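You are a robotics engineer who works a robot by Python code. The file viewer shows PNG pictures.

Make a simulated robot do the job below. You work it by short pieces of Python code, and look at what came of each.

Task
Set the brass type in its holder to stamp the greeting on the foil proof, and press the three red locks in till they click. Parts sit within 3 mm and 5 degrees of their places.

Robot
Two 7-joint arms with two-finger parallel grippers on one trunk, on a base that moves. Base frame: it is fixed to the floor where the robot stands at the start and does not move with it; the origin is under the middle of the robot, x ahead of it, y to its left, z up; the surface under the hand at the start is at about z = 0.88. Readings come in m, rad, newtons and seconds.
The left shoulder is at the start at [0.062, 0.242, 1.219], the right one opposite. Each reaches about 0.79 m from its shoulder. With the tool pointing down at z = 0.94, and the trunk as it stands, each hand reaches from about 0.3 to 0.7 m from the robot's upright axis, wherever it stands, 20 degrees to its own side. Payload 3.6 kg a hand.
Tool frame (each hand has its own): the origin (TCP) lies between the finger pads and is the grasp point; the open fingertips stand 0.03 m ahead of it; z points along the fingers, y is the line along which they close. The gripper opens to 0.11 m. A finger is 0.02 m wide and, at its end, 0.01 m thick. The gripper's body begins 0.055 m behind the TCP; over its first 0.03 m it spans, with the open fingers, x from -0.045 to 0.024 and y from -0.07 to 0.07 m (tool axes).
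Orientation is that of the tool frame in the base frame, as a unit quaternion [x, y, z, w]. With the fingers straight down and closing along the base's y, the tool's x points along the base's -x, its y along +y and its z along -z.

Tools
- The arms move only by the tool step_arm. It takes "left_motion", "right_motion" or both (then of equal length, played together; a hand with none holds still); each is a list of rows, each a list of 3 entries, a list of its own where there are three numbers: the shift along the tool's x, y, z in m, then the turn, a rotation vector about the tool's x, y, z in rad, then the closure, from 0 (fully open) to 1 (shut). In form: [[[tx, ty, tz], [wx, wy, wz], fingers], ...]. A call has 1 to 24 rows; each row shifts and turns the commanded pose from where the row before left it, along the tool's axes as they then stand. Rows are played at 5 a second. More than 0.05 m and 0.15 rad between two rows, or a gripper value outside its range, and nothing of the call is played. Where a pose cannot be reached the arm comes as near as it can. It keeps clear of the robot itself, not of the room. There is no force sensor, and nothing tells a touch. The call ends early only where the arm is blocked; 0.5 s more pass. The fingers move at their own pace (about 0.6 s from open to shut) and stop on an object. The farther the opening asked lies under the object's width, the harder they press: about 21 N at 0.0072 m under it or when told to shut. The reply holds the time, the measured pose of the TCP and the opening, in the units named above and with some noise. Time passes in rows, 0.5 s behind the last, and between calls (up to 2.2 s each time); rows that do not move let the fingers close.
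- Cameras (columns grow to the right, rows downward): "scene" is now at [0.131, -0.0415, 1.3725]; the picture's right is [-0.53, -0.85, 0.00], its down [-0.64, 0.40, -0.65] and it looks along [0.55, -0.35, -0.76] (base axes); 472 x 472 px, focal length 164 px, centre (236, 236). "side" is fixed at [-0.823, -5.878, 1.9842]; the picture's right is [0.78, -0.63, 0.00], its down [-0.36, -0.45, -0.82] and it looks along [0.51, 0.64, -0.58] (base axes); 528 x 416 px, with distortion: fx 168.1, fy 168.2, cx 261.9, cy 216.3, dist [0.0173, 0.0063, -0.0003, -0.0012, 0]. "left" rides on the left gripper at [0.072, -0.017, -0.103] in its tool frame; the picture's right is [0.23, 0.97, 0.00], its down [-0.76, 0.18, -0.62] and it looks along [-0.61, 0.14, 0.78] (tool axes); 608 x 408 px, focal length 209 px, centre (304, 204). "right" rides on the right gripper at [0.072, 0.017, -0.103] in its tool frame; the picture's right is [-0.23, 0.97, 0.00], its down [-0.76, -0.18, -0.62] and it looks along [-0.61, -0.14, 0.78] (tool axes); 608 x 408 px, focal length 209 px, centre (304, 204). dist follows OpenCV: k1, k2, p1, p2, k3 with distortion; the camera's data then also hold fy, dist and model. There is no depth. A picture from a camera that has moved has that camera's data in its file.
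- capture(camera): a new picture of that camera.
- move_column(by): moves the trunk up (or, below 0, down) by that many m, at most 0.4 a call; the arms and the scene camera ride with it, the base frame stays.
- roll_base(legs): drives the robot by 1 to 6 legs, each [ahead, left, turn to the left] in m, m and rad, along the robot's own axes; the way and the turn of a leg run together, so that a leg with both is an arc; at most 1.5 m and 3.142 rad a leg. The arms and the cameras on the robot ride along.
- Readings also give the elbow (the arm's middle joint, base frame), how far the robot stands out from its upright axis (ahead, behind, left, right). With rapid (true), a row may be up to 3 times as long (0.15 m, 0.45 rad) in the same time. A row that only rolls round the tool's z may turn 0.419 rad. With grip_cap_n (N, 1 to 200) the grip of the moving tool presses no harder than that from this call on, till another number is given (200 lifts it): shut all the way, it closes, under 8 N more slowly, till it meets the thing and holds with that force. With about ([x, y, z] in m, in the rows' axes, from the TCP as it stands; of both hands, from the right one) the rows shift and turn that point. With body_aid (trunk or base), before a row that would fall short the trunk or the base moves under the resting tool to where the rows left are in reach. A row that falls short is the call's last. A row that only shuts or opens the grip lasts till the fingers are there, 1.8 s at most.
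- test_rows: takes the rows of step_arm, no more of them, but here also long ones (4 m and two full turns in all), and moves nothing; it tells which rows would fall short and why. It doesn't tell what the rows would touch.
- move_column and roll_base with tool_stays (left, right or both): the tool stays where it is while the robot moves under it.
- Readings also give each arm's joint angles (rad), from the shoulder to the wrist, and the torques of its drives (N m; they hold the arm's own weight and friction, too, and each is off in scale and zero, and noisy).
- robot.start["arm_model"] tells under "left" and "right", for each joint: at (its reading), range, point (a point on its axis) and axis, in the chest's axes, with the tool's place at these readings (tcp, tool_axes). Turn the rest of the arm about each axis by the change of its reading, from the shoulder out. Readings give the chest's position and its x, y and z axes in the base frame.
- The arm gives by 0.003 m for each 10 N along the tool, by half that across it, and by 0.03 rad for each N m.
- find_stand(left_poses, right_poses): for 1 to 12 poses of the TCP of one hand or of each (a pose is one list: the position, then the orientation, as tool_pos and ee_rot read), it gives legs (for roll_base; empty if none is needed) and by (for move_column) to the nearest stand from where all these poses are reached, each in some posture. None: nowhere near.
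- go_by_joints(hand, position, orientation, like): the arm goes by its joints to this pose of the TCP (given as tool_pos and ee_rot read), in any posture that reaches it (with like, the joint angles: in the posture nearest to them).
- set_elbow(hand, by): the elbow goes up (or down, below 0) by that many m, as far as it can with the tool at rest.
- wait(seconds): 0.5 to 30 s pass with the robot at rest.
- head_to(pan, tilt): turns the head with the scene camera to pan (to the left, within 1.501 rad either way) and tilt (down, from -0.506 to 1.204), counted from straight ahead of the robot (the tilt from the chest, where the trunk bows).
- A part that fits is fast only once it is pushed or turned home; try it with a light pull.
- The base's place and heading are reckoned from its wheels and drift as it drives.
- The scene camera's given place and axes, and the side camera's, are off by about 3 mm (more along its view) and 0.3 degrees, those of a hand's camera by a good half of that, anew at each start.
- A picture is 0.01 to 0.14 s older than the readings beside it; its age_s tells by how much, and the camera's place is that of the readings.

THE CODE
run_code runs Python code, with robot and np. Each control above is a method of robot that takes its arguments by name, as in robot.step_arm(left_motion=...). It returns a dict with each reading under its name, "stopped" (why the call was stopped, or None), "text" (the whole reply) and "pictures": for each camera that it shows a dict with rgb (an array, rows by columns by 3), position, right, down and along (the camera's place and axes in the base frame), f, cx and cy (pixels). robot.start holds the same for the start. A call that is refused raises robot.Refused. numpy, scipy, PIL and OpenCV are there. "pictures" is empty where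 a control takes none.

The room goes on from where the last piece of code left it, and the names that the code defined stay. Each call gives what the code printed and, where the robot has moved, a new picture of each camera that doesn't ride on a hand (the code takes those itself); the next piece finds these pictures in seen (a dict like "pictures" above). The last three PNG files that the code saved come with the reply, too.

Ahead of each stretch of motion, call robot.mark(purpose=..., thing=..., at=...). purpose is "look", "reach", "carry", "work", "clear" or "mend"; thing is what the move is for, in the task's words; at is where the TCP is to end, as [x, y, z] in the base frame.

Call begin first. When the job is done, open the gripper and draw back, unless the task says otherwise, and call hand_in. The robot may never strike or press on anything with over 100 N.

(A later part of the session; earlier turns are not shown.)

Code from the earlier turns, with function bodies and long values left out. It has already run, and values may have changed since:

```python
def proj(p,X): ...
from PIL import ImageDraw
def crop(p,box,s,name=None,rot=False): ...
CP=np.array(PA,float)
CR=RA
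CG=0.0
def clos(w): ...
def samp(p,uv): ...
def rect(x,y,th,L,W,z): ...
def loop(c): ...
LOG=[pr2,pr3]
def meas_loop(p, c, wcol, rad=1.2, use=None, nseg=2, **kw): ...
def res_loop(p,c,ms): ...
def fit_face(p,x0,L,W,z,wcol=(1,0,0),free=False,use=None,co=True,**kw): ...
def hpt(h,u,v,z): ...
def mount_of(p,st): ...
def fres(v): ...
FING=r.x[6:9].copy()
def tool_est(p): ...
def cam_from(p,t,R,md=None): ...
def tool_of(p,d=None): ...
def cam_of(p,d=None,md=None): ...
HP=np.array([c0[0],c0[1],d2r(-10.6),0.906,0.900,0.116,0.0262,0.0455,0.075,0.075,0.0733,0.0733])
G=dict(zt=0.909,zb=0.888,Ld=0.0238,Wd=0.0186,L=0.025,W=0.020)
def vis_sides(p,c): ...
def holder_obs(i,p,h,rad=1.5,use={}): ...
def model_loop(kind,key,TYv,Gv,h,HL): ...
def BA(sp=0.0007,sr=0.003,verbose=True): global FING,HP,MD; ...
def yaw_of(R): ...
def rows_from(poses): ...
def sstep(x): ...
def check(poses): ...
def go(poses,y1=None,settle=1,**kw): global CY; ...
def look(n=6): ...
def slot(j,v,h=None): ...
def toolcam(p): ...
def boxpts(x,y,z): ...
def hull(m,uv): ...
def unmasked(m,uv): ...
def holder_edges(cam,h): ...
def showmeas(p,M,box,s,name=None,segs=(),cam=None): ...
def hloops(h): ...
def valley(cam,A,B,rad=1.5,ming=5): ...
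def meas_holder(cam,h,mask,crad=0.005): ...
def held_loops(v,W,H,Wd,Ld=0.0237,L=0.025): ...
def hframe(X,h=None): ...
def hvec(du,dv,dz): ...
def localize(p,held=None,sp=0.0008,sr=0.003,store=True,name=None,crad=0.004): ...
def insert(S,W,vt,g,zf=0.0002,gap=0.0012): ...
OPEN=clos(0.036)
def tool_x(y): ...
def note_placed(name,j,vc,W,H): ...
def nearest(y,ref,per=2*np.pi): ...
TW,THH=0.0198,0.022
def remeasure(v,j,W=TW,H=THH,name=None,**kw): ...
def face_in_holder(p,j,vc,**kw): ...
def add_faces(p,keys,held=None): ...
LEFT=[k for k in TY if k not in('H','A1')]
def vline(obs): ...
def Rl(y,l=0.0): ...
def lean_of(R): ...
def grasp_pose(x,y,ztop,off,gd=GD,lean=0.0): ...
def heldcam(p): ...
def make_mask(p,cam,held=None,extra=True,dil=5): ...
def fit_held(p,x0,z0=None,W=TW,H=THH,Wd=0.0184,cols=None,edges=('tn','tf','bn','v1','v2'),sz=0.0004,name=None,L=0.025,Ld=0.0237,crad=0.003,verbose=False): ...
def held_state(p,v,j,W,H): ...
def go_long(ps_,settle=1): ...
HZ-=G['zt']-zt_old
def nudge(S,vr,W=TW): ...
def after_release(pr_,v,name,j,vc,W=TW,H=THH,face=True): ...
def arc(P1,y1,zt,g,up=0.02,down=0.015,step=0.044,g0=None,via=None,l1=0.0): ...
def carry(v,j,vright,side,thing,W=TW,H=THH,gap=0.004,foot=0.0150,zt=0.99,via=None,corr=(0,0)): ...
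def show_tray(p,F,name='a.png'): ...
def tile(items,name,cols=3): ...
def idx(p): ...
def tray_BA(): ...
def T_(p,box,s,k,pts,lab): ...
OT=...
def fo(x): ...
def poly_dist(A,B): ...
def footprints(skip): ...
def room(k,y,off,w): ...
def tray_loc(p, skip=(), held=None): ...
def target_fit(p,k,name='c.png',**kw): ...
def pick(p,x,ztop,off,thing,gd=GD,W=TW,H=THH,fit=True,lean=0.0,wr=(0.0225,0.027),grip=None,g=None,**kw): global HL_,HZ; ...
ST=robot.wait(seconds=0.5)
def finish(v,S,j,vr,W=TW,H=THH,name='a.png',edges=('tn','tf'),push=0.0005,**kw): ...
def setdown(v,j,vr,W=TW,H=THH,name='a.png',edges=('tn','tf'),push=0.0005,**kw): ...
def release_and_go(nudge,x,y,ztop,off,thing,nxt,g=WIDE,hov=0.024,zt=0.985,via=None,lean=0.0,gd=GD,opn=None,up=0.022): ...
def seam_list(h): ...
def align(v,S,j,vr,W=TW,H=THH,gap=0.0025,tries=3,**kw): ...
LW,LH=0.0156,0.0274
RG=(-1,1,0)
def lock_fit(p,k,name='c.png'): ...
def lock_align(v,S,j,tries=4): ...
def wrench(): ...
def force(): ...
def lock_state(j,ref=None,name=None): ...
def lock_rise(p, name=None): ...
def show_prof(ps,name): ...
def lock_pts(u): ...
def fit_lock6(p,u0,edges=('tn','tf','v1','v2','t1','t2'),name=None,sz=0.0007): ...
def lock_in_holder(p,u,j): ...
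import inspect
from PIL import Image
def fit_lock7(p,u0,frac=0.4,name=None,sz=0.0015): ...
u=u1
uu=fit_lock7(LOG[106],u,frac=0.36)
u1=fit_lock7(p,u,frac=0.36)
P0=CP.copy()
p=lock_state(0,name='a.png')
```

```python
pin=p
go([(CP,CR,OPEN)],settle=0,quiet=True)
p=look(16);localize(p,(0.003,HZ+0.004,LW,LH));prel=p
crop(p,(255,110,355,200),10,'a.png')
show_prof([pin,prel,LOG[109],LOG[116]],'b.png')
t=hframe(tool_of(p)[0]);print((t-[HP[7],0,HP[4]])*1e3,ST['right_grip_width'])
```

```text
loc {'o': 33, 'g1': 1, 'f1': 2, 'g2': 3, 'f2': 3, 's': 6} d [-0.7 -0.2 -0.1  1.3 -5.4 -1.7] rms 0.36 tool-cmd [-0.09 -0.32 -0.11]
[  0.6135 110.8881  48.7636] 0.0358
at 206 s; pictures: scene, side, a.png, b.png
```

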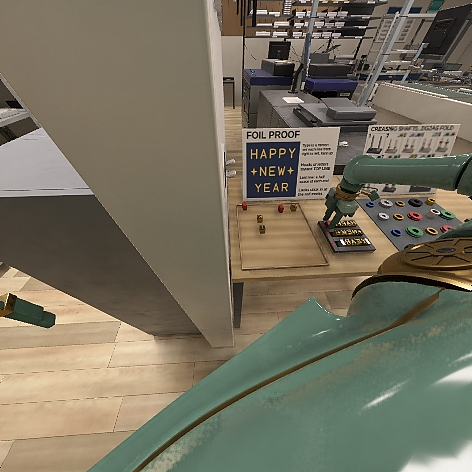

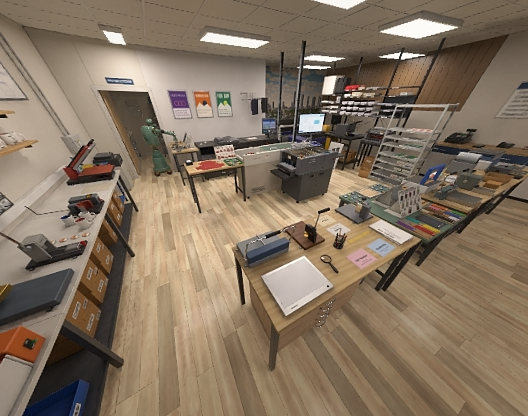

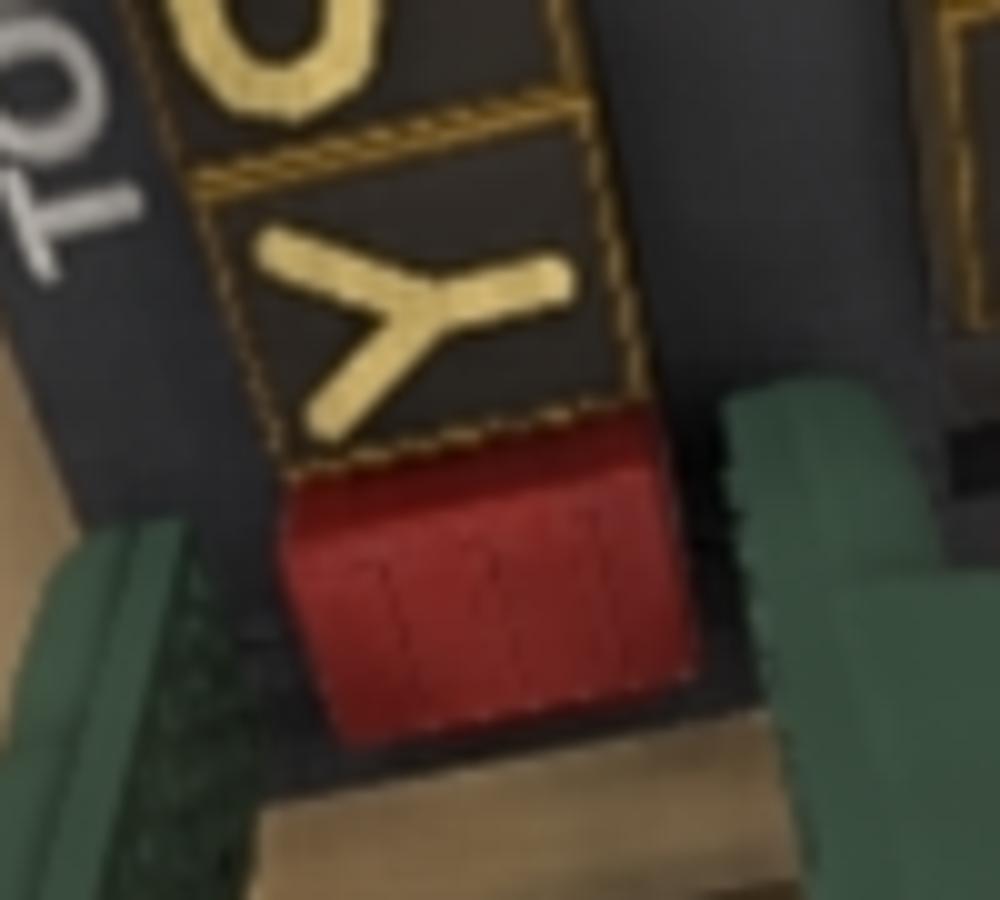

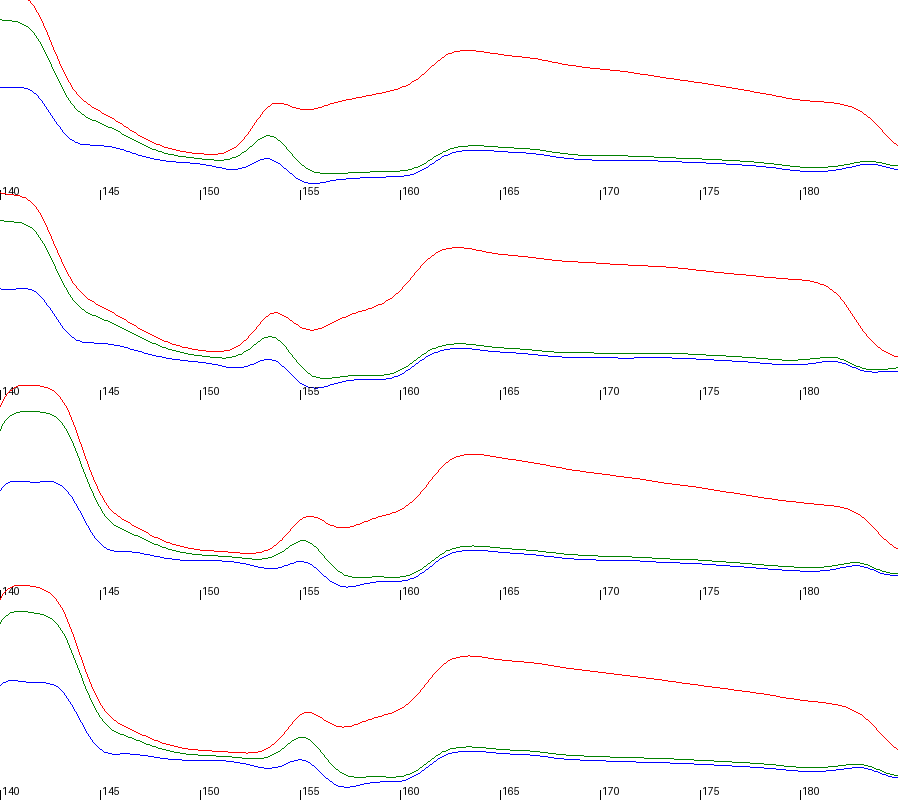

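```python
SHUT=clos(0.004)
P0=CP.copy();zc=lambda z:np.r_[CP[:2],HP[4]+z]
robot.mark(purpose='work',thing='red lock',at=list(zc(0.050)))
go([(zc(0.058),CR,OPEN),(zc(0.0655),CR,OPEN),(zc(0.0655),CR,OPEN),(zc(0.064),CR,SHUT),(zc(0.062),CR,SHUT)],settle=0,quiet=True)
def press_state(j,name=None,n=12):
    p=look(n);localize(p,(0.003,0.030,LW,LH));t=hframe(tool_of(p)[0]);c=hframe(p['cmd'][0])
    print('  tool u %.2f v %.2f; tips over floor %.2f (cmd %.2f)'%((t[0]-(1-j)*HP[7])*1e3,t[1]*1e3,(t[2]-FING[1]-HP[4])*1e3,(c[2]-FING[1]-HP[4])*1e3),'F',force(),'w',ST['right_grip_width'])
    if name: crop(p,(255,105,355,195),10,name)
    return p
pa=press_state(0,'a.png')
```

```text
loc {'o': 35, 'g1': 3, 'f1': 3, 'g2': 3, 'f2': 3, 's': 9} d [-0.7 -0.1  0.5  1.4 -1.5 -1.4] rms 0.31 tool-cmd [-0.1  -1.04 -0.19]
  tool u 0.75 v 110.18; tips over floor 33.46 (cmd 33.65) F [-1.8 -0.   2. ] w 0.0031
at 208 s; pictures: scene, side, a.png
```

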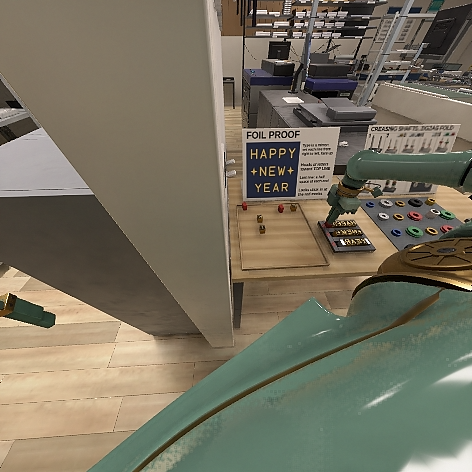

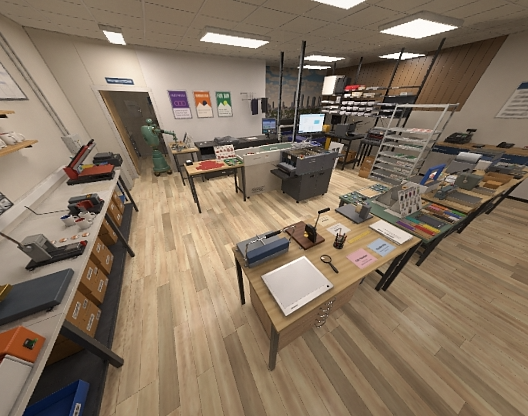

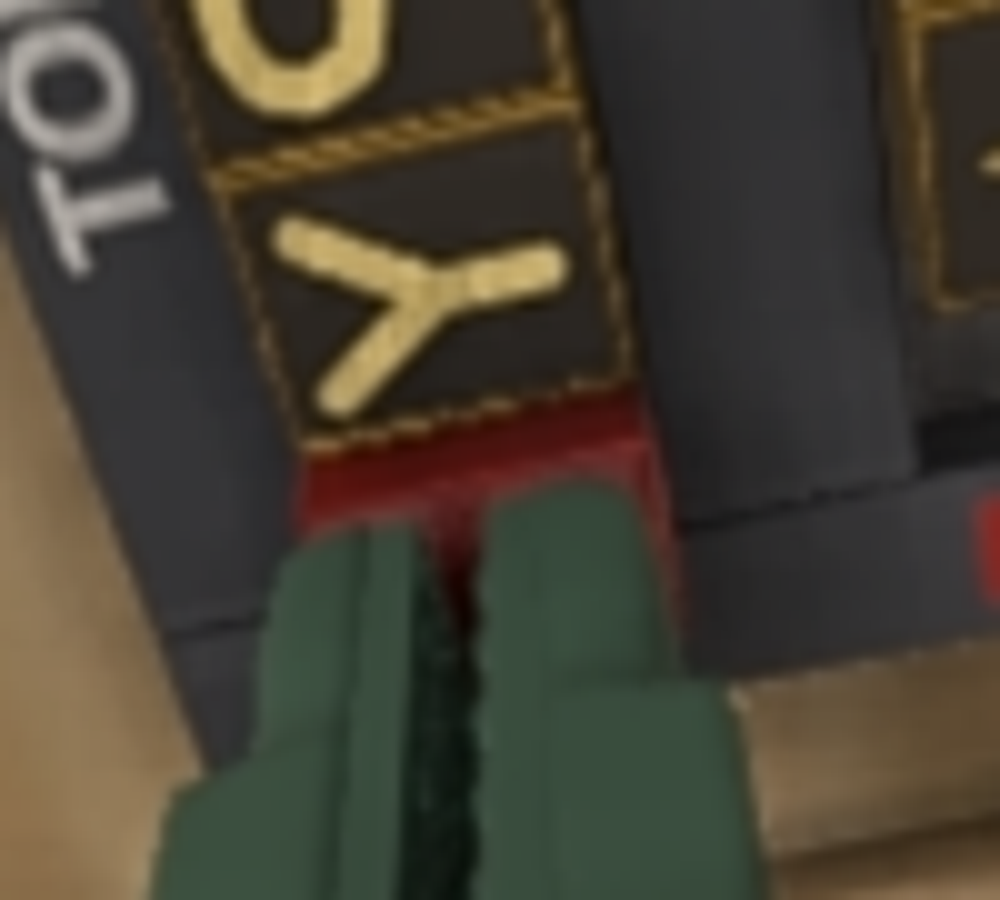

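```python
zt_=lambda z:np.r_[CP[:2],HP[4]+z+FING[1]]
go([(zt_(0.029),CR,SHUT),(zt_(0.026),CR,SHUT),(zt_(0.023),CR,SHUT)],settle=1,quiet=True)
pb=press_state(0,'a.png')
def prof2(ps,name,j=0):
    # colour profile across the neighbour's edge and the lock's near face, laid on the plane of the type faces
    im=Image.new('RGB',(1000,220*len(ps)),'white');d=ImageDraw.Draw(im);out=[]
    for k,p in enumerate(ps):
        c=cam_of(p);vs=np.arange(0.094,0.114,0.00005);us=np.linspace(-0.007,0.007,15)
        X=np.array([[np.r_[(slot(j,v_)+hvec(u_,0,0))[:2],HP[4]+THH] for v_ in vs] for u_ in us])
        pr=samp(p,proj(c,X.reshape(-1,3))).reshape(len(us),len(vs),3).mean(0);out.append((vs,pr))
        for ch,col in enumerate(['red','green','blue']): d.line([((x-0.094)*50000,220*k+210-y*1.4) for x,y in zip(vs,pr[:,ch])],fill=col)
        for x in range(94,114): d.line([((x-94)*50,220*k+205),((x-94)*50,220*k+215)],fill='black');d.text(((x-94)*50+2,220*k+203),str(x),fill='black')
    im.save(name);return out
_=prof2([LOG[109],LOG[116],prel,pa,pb],'b.png')
```

```text
loc {'o': 34, 'g1': 3, 'f1': 3, 'g2': 3, 'f2': 3, 's': 9} d [-0.9  0.2  0.3  2.2 -1.8 -1.5] rms 0.37 tool-cmd [-0.08 -0.5   5.23]
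  tool u 0.66 v 110.71; tips over floor 28.23 (cmd 23.00) F [ -0.1   0.8 -12.3] w 0.0031
at 208 s; pictures: scene, side, a.png, b.png
```

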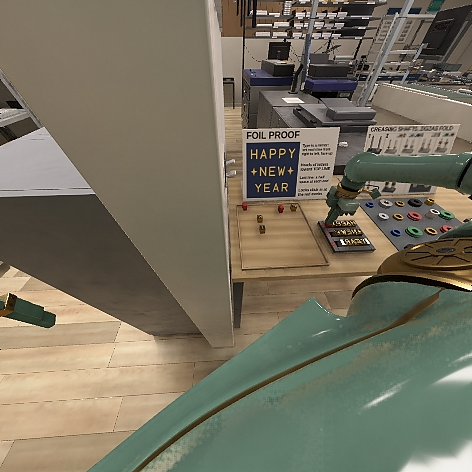

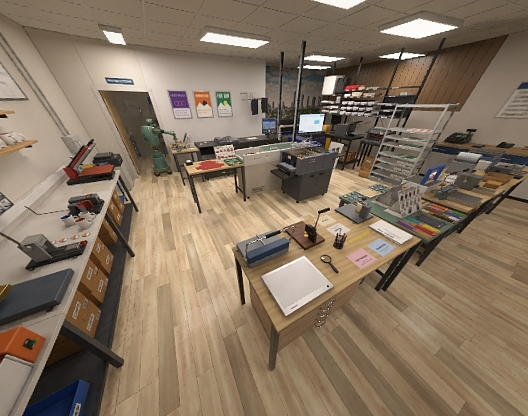

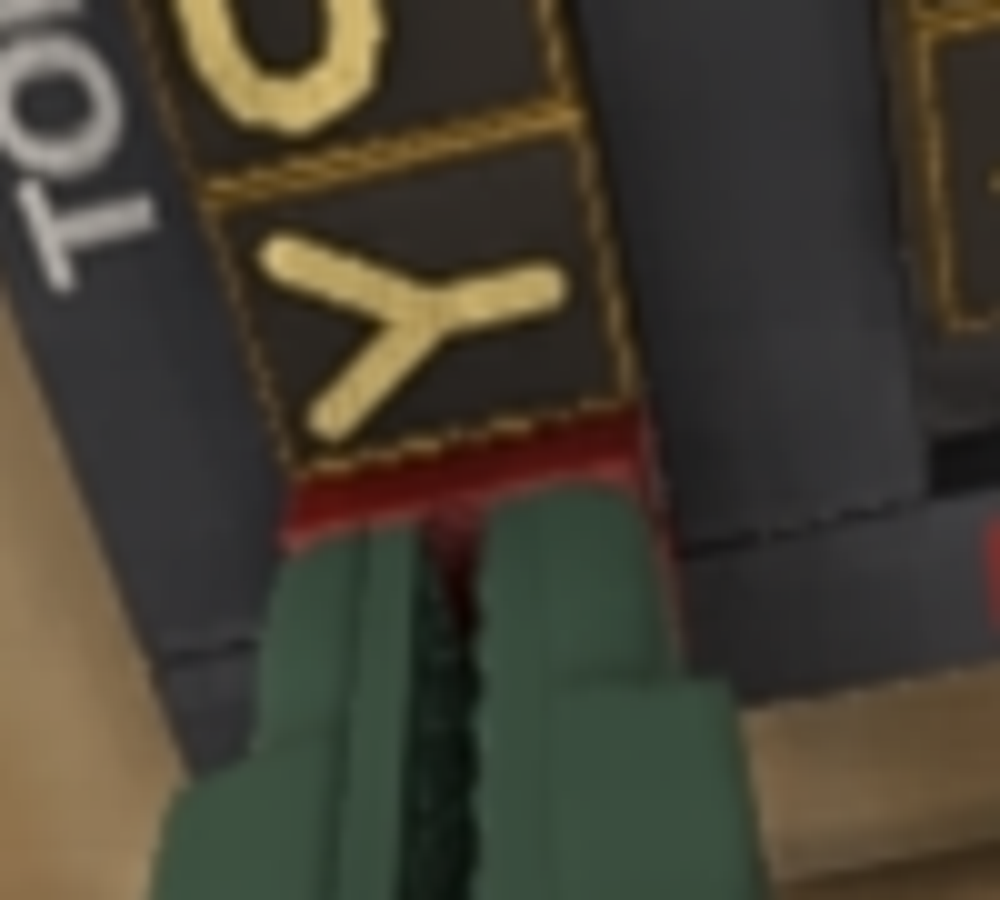

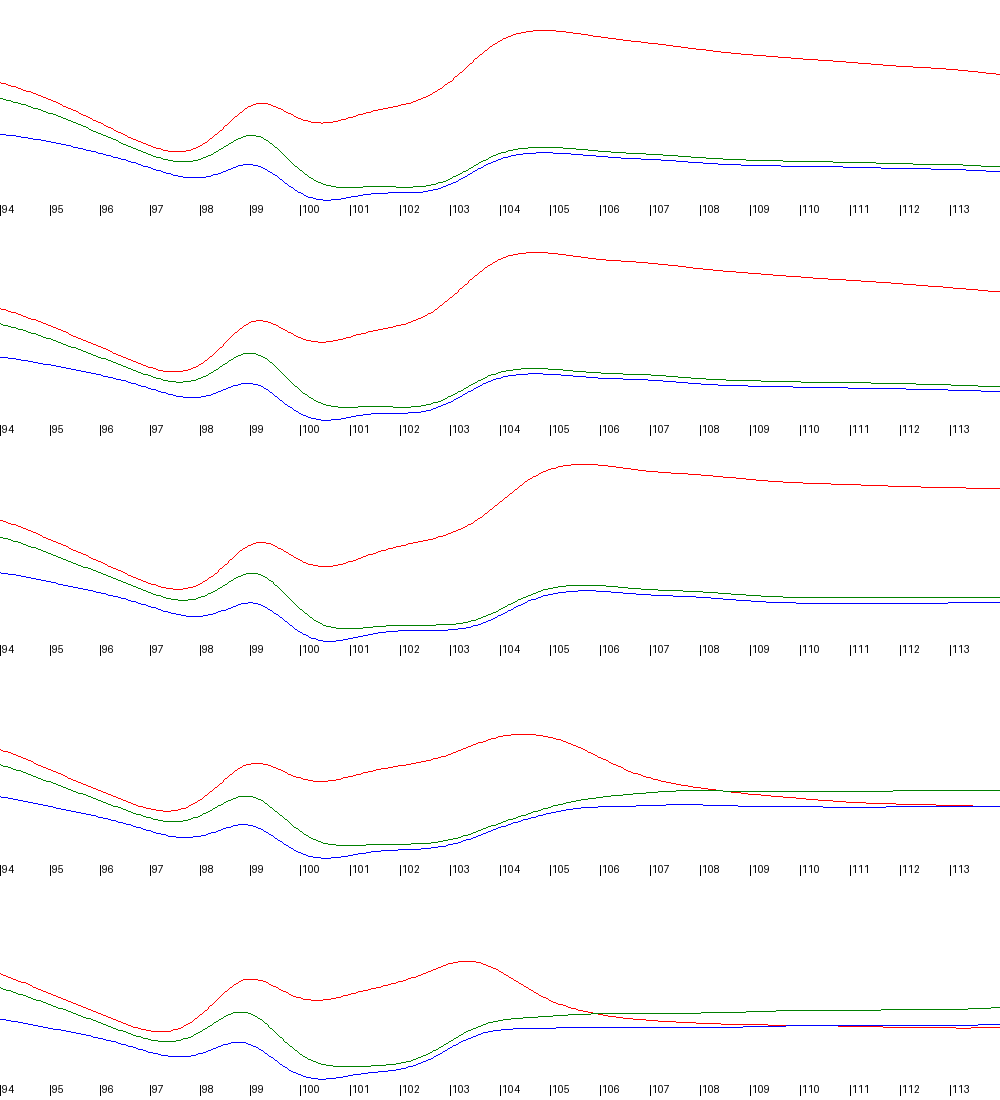

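```python
go([(zt_(0.019),CR,SHUT),(zt_(0.0155),CR,SHUT)],settle=1,quiet=True)
pc=press_state(0,'a.png')
_=prof2([pa,pb,pc],'b.png')
```

```text
loc {'o': 34, 'g1': 3, 'f1': 3, 'g2': 3, 'f2': 3, 's': 9} d [-1.   0.3  0.5  3.2 -1.3 -2.2] rms 0.39 tool-cmd [-0.3  -0.41 12.78]
  tool u 0.43 v 110.76; tips over floor 28.28 (cmd 15.50) F [  2.8   2.7 -36.3] w 0.0031
at 209 s; pictures: scene, side, a.png, b.png
```

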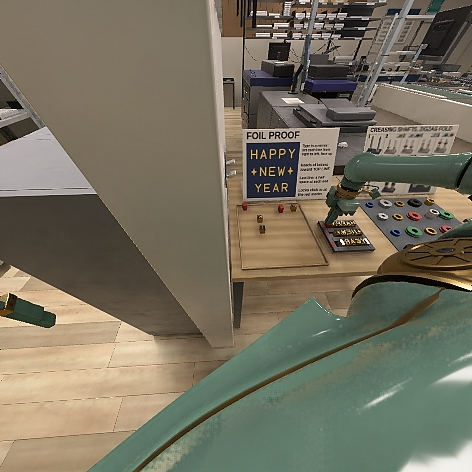

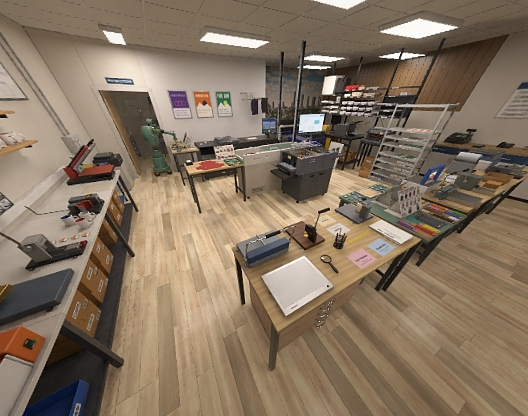

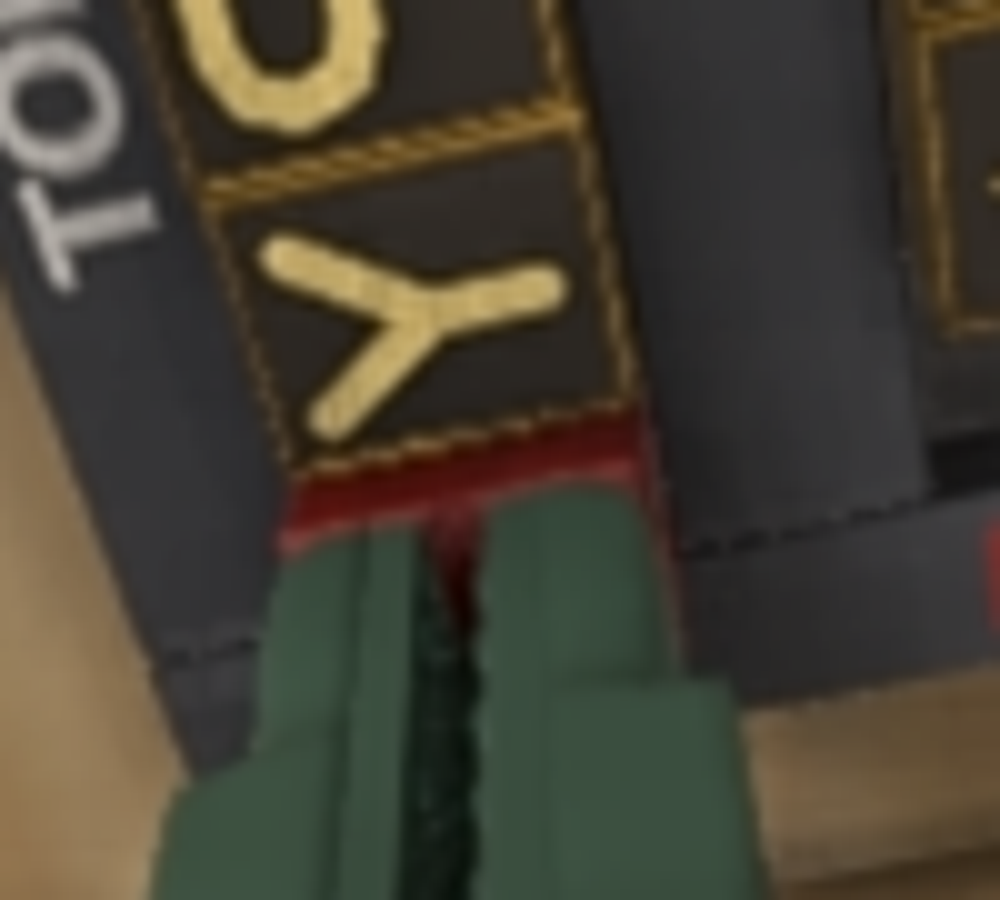

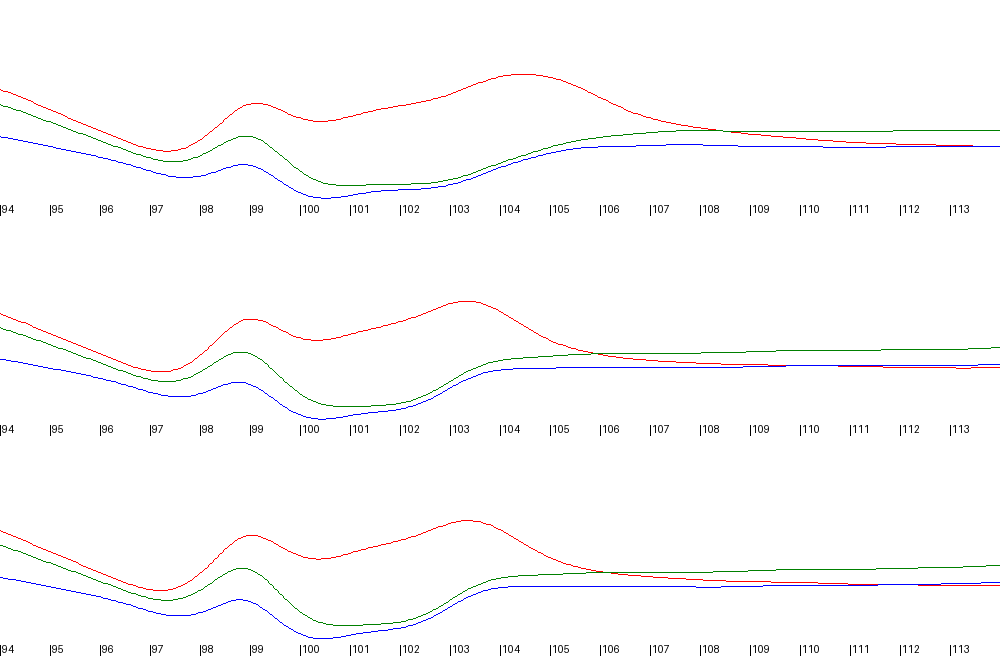

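```python
robot.mark(purpose='reach',thing='red lock',at=list(zc(0.0475)))
go([(zt_(0.026),CR,SHUT),(zt_(0.0325),CR,SHUT),(zt_(0.0325),CR,SHUT),(zt_(0.032),CR,OPEN),(zt_(0.031),CR,OPEN),(zc(0.052),CR,OPEN),(zc(0.0475),CR,OPEN)],settle=1,quiet=True)
pd=press_state(0,'a.png',16)
_=prof2([prel,pd,LOG[109]],'b.png')
def lock_top(p,j,z=0.028):
    vv,n,e=fit_face(cam_of(p),np.r_[slot(j,0.1082)[:2],HP[2]],0.025,LW,HP[4]+z,wcol=RG,free=True);h=hframe(np.r_[vv[:2],0])
    return np.round([(h[0]-(1-j)*HP[7])*1e3,h[1]*1e3,np.degrees(vv[2]-HP[2]),n,e],2)
print(lock_top(prel,0),lock_top(pd,0))
```

```text
loc {'o': 34, 'g1': 1, 'f1': 2, 'g2': 3, 'f2': 3, 's': 6} d [-1.1  0.1  0.1  1.2 -4.7 -0.8] rms 0.34 tool-cmd [0.9  0.89 0.86]
  tool u 1.36 v 112.26; tips over floor 20.00 (cmd 19.15) F [-3.6  0.3  3.9] w 0.036
[ -0.18 109.23  -0.81   8.     0.09] [ -0.11 108.4    0.64   8.     0.02]
at 211 s; pictures: scene, side, a.png, b.png
```

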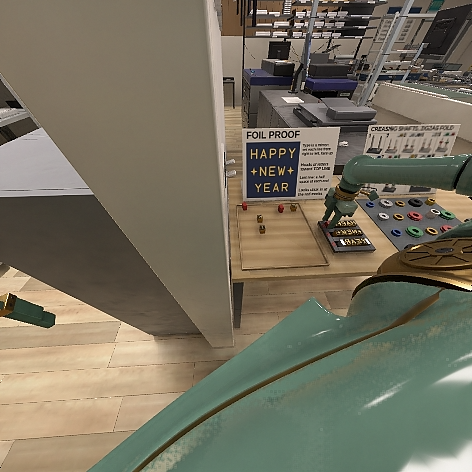

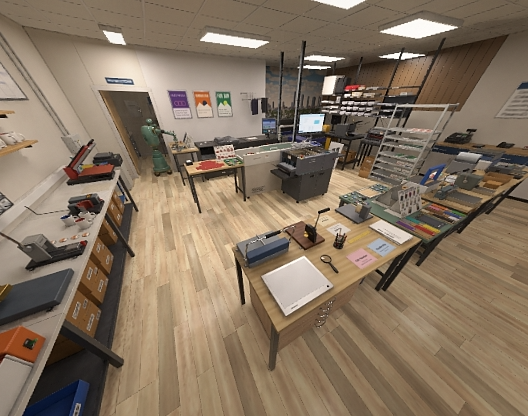

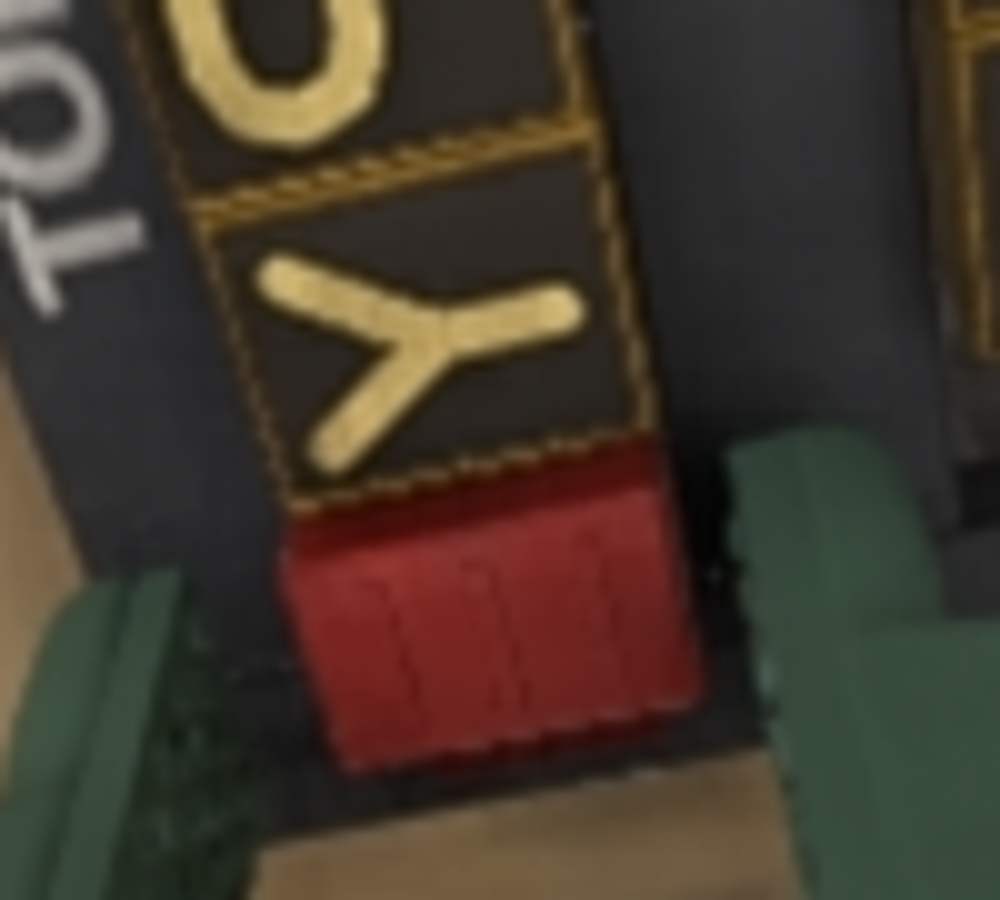

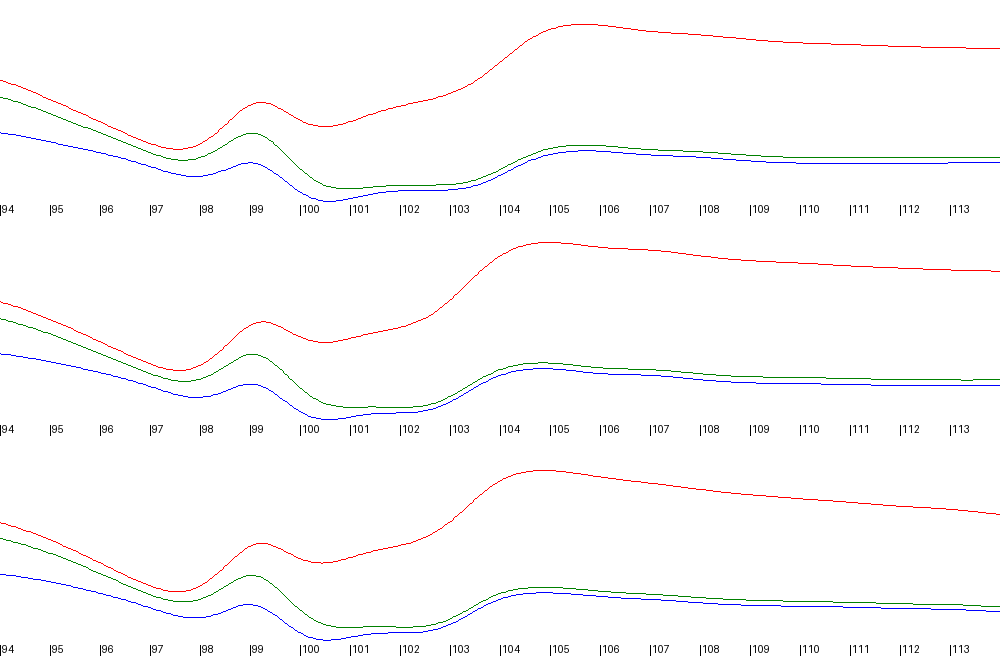

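```python
robot.mark(purpose='work',thing='red lock',at=list(CP+hvec(-0.0016,0,0.007)))
go([(CP+hvec(-0.0017,-0.0005,0.001),CR,OPEN)],settle=0,quiet=True)
pe=press_state(0,None,8)
```

```text
loc {'o': 32, 'g1': 1, 'f1': 2, 'g2': 3, 'f2': 3, 's': 6} d [-0.5 -0.6 -0.3  1.7 -4.8 -1.7] rms 0.33 tool-cmd [0.44 1.02 1.23]
  tool u -0.82 v 111.80; tips over floor 21.38 (cmd 20.15) F [-4.4 -0.3  4.9] w 0.036
at 212 s; pictures: scene, side
```

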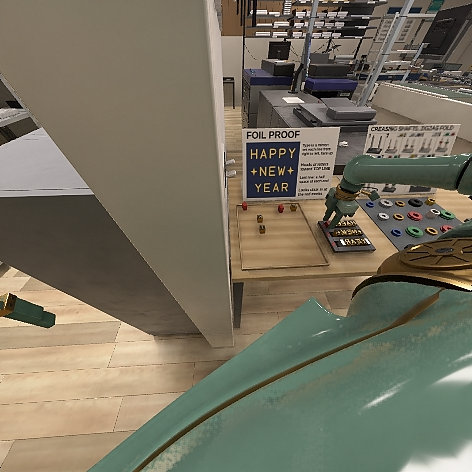

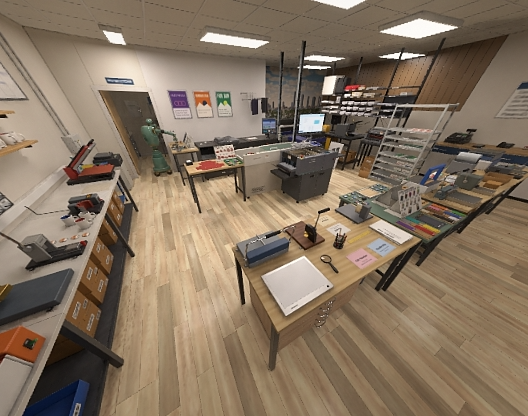

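```python
go([(CP,CR,1.0)],settle=0,quiet=True,grip_cap_n=1.5)
print(ST['right_grip_width'])
pf=press_state(0,None,8)
if ST['right_grip_width']<0.027:
    P0=CP.copy()
    go([(P0+hvec(0.0003,0,0.0025),CR,1.0),(P0+hvec(0.0006,0,0.005),CR,1.0)],settle=1,quiet=True)
    pg=press_state(0,'a.png',16)
    _=prof2([pd,pf,pg],'b.png');print(lock_top(pf,0),lock_top(pg,0))
```

```text
0.0253
loc {'o': 33, 'g1': 2, 'f1': 3, 'g2': 3, 'f2': 3, 's': 6} d [-0.2 -0.1  0.   1.9 -4.7 -1.4] rms 0.32 tool-cmd [0.54 1.32 1.43]
  tool u -0.78 v 112.12; tips over floor 21.58 (cmd 20.15) F [-6.8 -0.5  3.6] w 0.0253
loc {'o': 33, 'g1': 3, 'f1': 3, 'g2': 3, 'f2': 3, 's': 6} d [-0.6  0.2  0.3  2.7 -4.7 -0.9] rms 0.44 tool-cmd [0.01 0.65 0.28]
  tool u -0.57 v 111.35; tips over floor 25.43 (cmd 25.15) F [-1.7 -1.6  3.7] w 0.0254
[ -0.41 107.71   0.83   8.     0.14] [  0.12 104.64  -1.17   6.     0.18]
at 214 s; pictures: scene, side, a.png, b.png
```

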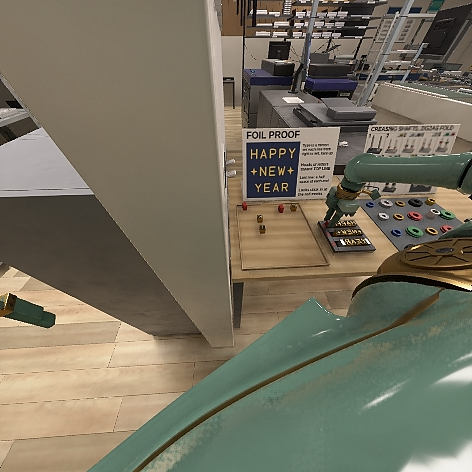

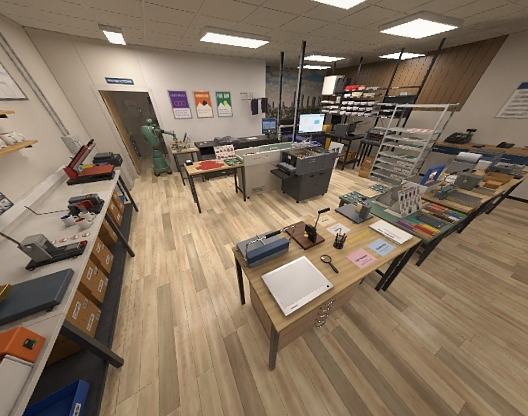

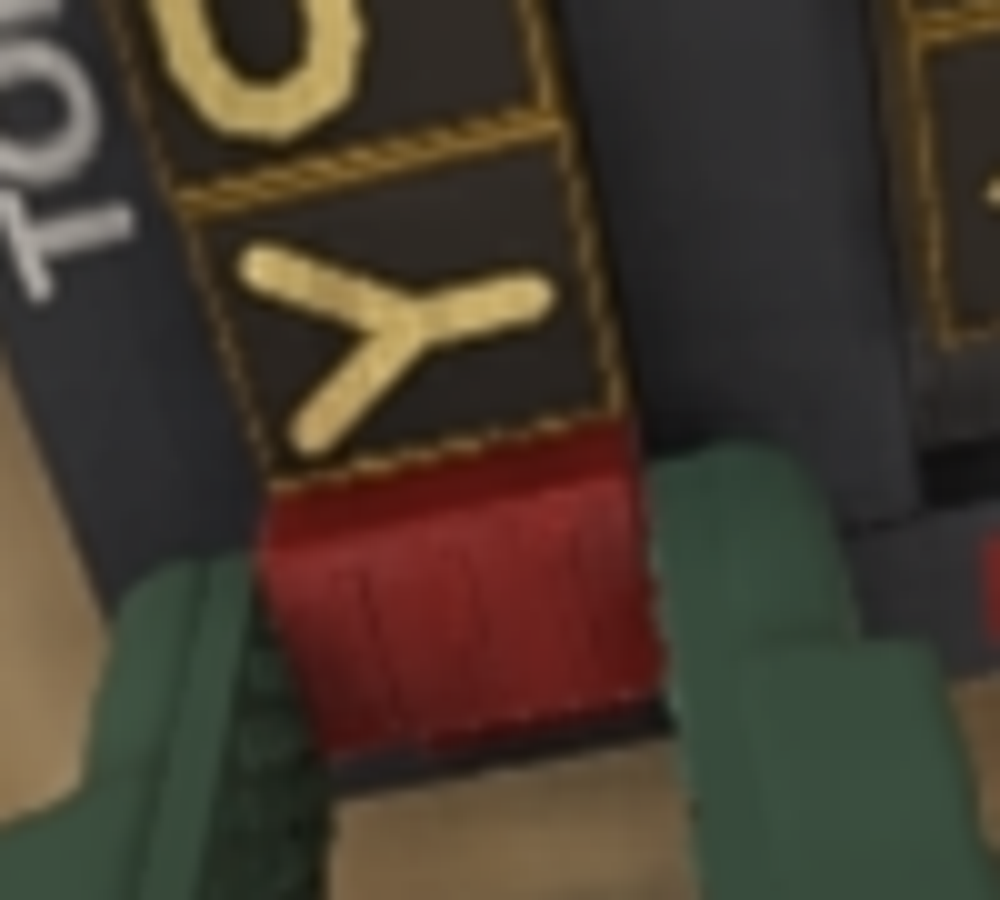

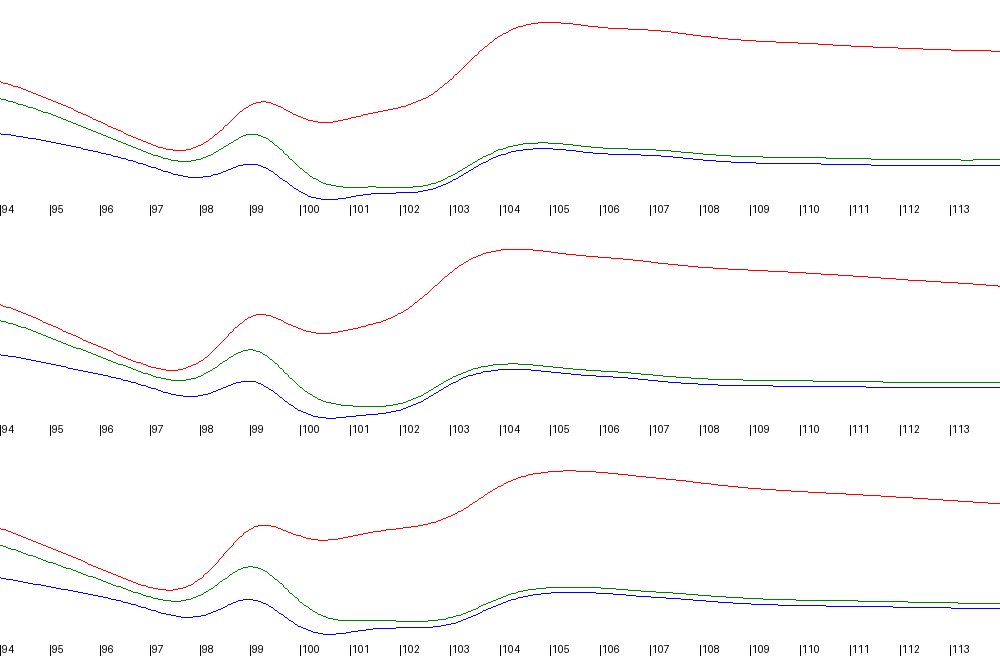

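```python
def edges_px(p):
    vs,pr=lock_rise(p);out=[]
    g=np.gradient(pr[:,0],vs);
    for a,b,s in[(157.5,166,1),(178,184.9,-1)]:
        m=(vs>a)&(vs<b);i=np.argmax(s*g*m);out.append(round(vs[i],2))
    return out
for nm,q in [('pin',pin),('prel',prel),('pd',pd),('pe',pe),('pf',pf),('pg',pg)]:
    t=hframe(tool_of(q)[0]);print(nm,edges_px(q),np.round((t-[HP[7],0,HP[4]])*1e3,2),lock_top(q,0),face_in_holder(q,0,0.0897))
ims=[]
for q in [prel,pd,pe,pf,pg]:
    a=np.clip(q['rgb'],0,255)[140:195,274:334]
    g=255*(a/255)**0.7
    im=Image.fromarray(g.astype(np.uint8)).resize((60*8,55*8),Image.BICUBIC)
    d=ImageDraw.Draw(im)
    for x in range(0,480,80): d.line([(x,0),(x,440)],fill=(255,255,255),width=1)
    for y in range(0,440,80): d.line([(0,y),(480,y)],fill=(255,255,255),width=1)
    ims.append(im)
W_=Image.new('RGB',(1440,880))
for k,im in enumerate(ims): W_.paste(im,((k%3)*480,(k//3)*440))
W_.save('a.png')
```

```text
pin [np.float64(161.5), np.float64(184.2)] [  0.31 110.64  49.39] [  1.02 104.56  -2.29   6.     0.23] [ 0.08 89.72  0.18  6.    0.38]
prel [np.float64(160.7), np.float64(182.7)] [  0.61 110.89  48.76] [ -0.18 109.23  -0.81   8.     0.09] [-0.01 89.75  0.01  6.    0.4 ]
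pd [np.float64(158.0), np.float64(180.3)] [  1.36 112.26  48.36] [ -0.11 108.4    0.64   8.     0.02] [-0.11 89.74  1.15  7.    0.56]
pe [np.float64(157.6), np.float64(179.6)] [ -0.82 111.8   49.73] [ -0.1  108.42   0.7    8.     0.06] [ 0.03 89.75  0.12  6.    0.41]
pf [np.float64(157.6), np.float64(178.5)] [ -0.78 112.12  49.93] [ -0.41 107.71   0.83   8.     0.14] [-0.35 89.6  -2.54  8.    0.57]
pg [np.float64(157.6), np.float64(178.5)] [ -0.57 111.35  53.78] [  0.12 104.64  -1.17   6.     0.18] [-0.03 89.62 -0.95  7.    0.51]
at 214 s; pictures: a.png
```

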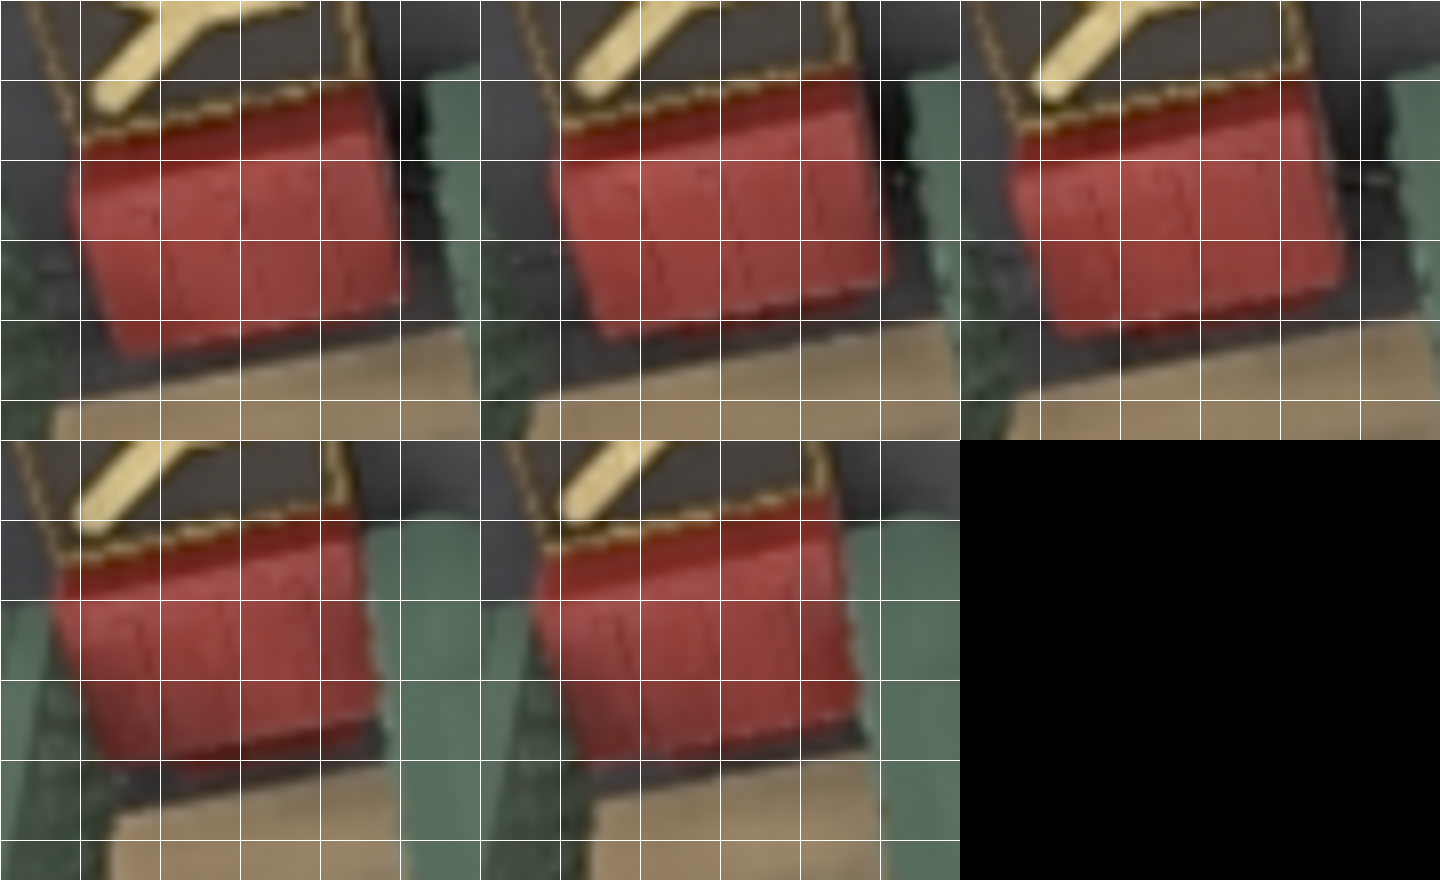

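```python
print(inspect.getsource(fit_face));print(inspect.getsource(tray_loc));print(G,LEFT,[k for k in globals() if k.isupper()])
for k in ['L1','L2','L3']:
    X=np.r_[OT[k][:2],G['zb']+LH];rows=[]
    for i,q in enumerate(LOG[:105]):
        c=cam_of(q);d=X-np.array(c['position']);uv=proj(c,X[None])[0]
        if d@np.array(c['along'])>0.03 and 20<uv[0]<588 and 15<uv[1]<390 and np.linalg.norm(d)<0.30:
            a=q['rgb'][int(uv[1]),int(uv[0])]
            if a[0]>1.8*a[1]: rows.append((i,'d' in q,int(np.linalg.norm(d)*1e3),tuple(np.round(-d[:2]/d[2],2).tolist())))
    print(k,rows)
```

```text
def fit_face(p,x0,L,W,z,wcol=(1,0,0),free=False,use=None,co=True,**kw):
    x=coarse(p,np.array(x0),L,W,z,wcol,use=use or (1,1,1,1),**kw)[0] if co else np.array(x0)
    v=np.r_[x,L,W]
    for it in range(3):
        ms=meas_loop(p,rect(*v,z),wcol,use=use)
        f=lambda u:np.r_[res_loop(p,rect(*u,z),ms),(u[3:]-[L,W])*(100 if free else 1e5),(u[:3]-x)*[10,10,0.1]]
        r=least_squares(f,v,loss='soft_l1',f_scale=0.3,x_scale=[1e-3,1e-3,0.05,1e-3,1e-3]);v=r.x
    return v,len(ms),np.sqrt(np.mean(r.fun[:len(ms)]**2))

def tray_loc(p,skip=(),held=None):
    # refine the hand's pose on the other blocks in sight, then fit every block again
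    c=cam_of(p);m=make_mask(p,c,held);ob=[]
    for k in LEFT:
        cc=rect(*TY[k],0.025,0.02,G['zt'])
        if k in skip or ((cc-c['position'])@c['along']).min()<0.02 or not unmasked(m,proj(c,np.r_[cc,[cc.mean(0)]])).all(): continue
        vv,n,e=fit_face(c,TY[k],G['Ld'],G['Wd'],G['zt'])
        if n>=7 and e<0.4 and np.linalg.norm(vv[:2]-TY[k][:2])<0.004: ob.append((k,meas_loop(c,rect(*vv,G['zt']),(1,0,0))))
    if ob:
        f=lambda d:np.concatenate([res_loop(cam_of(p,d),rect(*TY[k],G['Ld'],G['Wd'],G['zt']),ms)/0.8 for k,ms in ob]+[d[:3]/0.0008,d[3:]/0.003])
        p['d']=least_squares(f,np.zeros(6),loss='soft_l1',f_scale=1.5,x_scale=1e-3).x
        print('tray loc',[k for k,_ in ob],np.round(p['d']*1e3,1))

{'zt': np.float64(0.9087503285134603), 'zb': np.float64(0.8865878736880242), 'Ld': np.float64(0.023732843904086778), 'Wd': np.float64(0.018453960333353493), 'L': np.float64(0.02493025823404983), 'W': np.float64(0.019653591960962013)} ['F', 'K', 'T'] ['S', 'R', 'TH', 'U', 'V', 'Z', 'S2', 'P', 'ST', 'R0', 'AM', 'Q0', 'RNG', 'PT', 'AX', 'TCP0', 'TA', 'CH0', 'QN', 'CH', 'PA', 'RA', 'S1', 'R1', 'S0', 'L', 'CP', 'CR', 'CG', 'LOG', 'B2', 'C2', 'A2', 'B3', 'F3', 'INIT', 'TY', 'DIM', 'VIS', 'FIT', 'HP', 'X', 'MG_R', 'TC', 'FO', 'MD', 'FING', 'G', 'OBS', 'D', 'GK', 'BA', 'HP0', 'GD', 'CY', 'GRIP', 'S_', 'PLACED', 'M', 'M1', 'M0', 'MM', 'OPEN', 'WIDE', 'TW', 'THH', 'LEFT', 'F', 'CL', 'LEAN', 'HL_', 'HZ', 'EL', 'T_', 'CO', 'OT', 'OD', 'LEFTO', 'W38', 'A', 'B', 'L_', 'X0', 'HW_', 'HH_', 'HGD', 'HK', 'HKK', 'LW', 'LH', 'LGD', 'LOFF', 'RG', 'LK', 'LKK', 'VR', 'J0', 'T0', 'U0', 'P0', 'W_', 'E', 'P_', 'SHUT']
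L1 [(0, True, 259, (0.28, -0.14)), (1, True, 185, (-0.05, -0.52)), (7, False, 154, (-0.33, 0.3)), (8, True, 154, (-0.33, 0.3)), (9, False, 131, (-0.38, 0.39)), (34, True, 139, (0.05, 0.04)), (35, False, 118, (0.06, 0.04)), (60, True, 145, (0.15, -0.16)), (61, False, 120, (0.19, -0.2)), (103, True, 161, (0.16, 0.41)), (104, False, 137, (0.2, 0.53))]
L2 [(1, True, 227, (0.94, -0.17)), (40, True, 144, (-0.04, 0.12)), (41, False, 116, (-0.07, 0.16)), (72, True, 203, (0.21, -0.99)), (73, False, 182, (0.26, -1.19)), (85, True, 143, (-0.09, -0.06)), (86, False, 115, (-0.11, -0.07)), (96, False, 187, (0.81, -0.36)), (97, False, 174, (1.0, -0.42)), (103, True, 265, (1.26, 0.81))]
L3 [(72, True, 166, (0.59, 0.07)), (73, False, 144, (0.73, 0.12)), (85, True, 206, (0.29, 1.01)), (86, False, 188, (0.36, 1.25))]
at 214 s; pictures: none, as the robot has not moved
```

```python
views={'L1':[1,8,34,60,103],'L2':[1,40,72,85,103,96],'L3':[72,85,73,86]}
tiles=[]
for k,ii in views.items():
    ob=[]
    for i in ii:
        c=cam_of(LOG[i])
        try:
            vv,n,e=fit_face(c,OT[k],0.025,LW,G['zb']+LH,wcol=RG,free=True)
        except Exception as ex: print(k,i,ex);continue
        cc=rect(*vv,G['zb']+LH);ms=meas_loop(c,cc,RG)
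        # keep only silhouette edges (those whose side face is turned away)
        ob.append((i,c,ms));print(k,i,np.round(vv,4),n,round(e,2))
        uv=proj(c,np.r_[OT[k][:2],G['zb']+LH/2][None])[0];x0,y0=int(uv[0])-30,int(uv[1])-30
        a=np.clip(LOG[i]['rgb'],0,255).astype(np.uint8);im=Image.fromarray((255*(a/255)**0.7).astype(np.uint8)).crop((x0,y0,x0+60,y0+60)).resize((360,360),Image.BICUBIC)
        d=ImageDraw.Draw(im);d.text((3,3),'%s %d'%(k,i),fill='white')
        for z in (G['zb']+LH,G['zb']):
            for P_ in proj(c,rect(*vv[:3],0.025,LW,z)):
                x,y=(P_[0]-x0)*6,(P_[1]-y0)*6;d.ellipse([x-1.5,y-1.5,x+1.5,y+1.5],fill=(0,255,0) if z>G['zb'] else (0,0,255))
        tiles.append(im)
W_=Image.new('RGB',(1440,360*4))
for k,im in enumerate(tiles): W_.paste(im,((k%4)*360,(k//4)*360))
W_.save('a.png')
```

```text
L1 1 [ 0.4779 -0.3866 -0.1648  0.025   0.0157] 4 0.0
L1 8 [ 0.4783 -0.387  -0.1227  0.025   0.0159] 6 0.02
L1 34 [ 0.4779 -0.3863 -0.1276  0.0252  0.0161] 8 0.07
L1 60 [ 0.4778 -0.3868 -0.1226  0.0251  0.0156] 8 0.04
L1 103 [ 0.4779 -0.3866 -0.1369  0.0251  0.0156] 6 0.03
L2 1 [ 0.6384 -0.3291 -0.083   0.0257  0.0156] 5 0.03
L2 40 [ 0.6393 -0.3291 -0.0676  0.0252  0.0156] 6 0.02
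L2 72 [ 0.6388 -0.3284 -0.04    0.0254  0.0155] 8 0.08
L2 85 [ 0.6396 -0.3285 -0.0626  0.0251  0.0159] 8 0.04
L2 103 [ 0.6386 -0.3294 -0.0789  0.0252  0.0162] 8 0.12
L2 96 [ 0.6386 -0.3281 -0.0598  0.0246  0.0155] 8 0.02
L3 72 [ 0.6932 -0.1772  0.0548  0.0248  0.0159] 8 0.07
L3 85 [ 0.6932 -0.1774  0.0733  0.0251  0.0162] 7 0.08
L3 73 [ 0.6939 -0.1771  0.0601  0.0248  0.016 ] 8 0.1
L3 86 [ 0.6927 -0.1786  0.0776  0.0249  0.0156] 6 0.07
at 214 s; pictures: a.png
```

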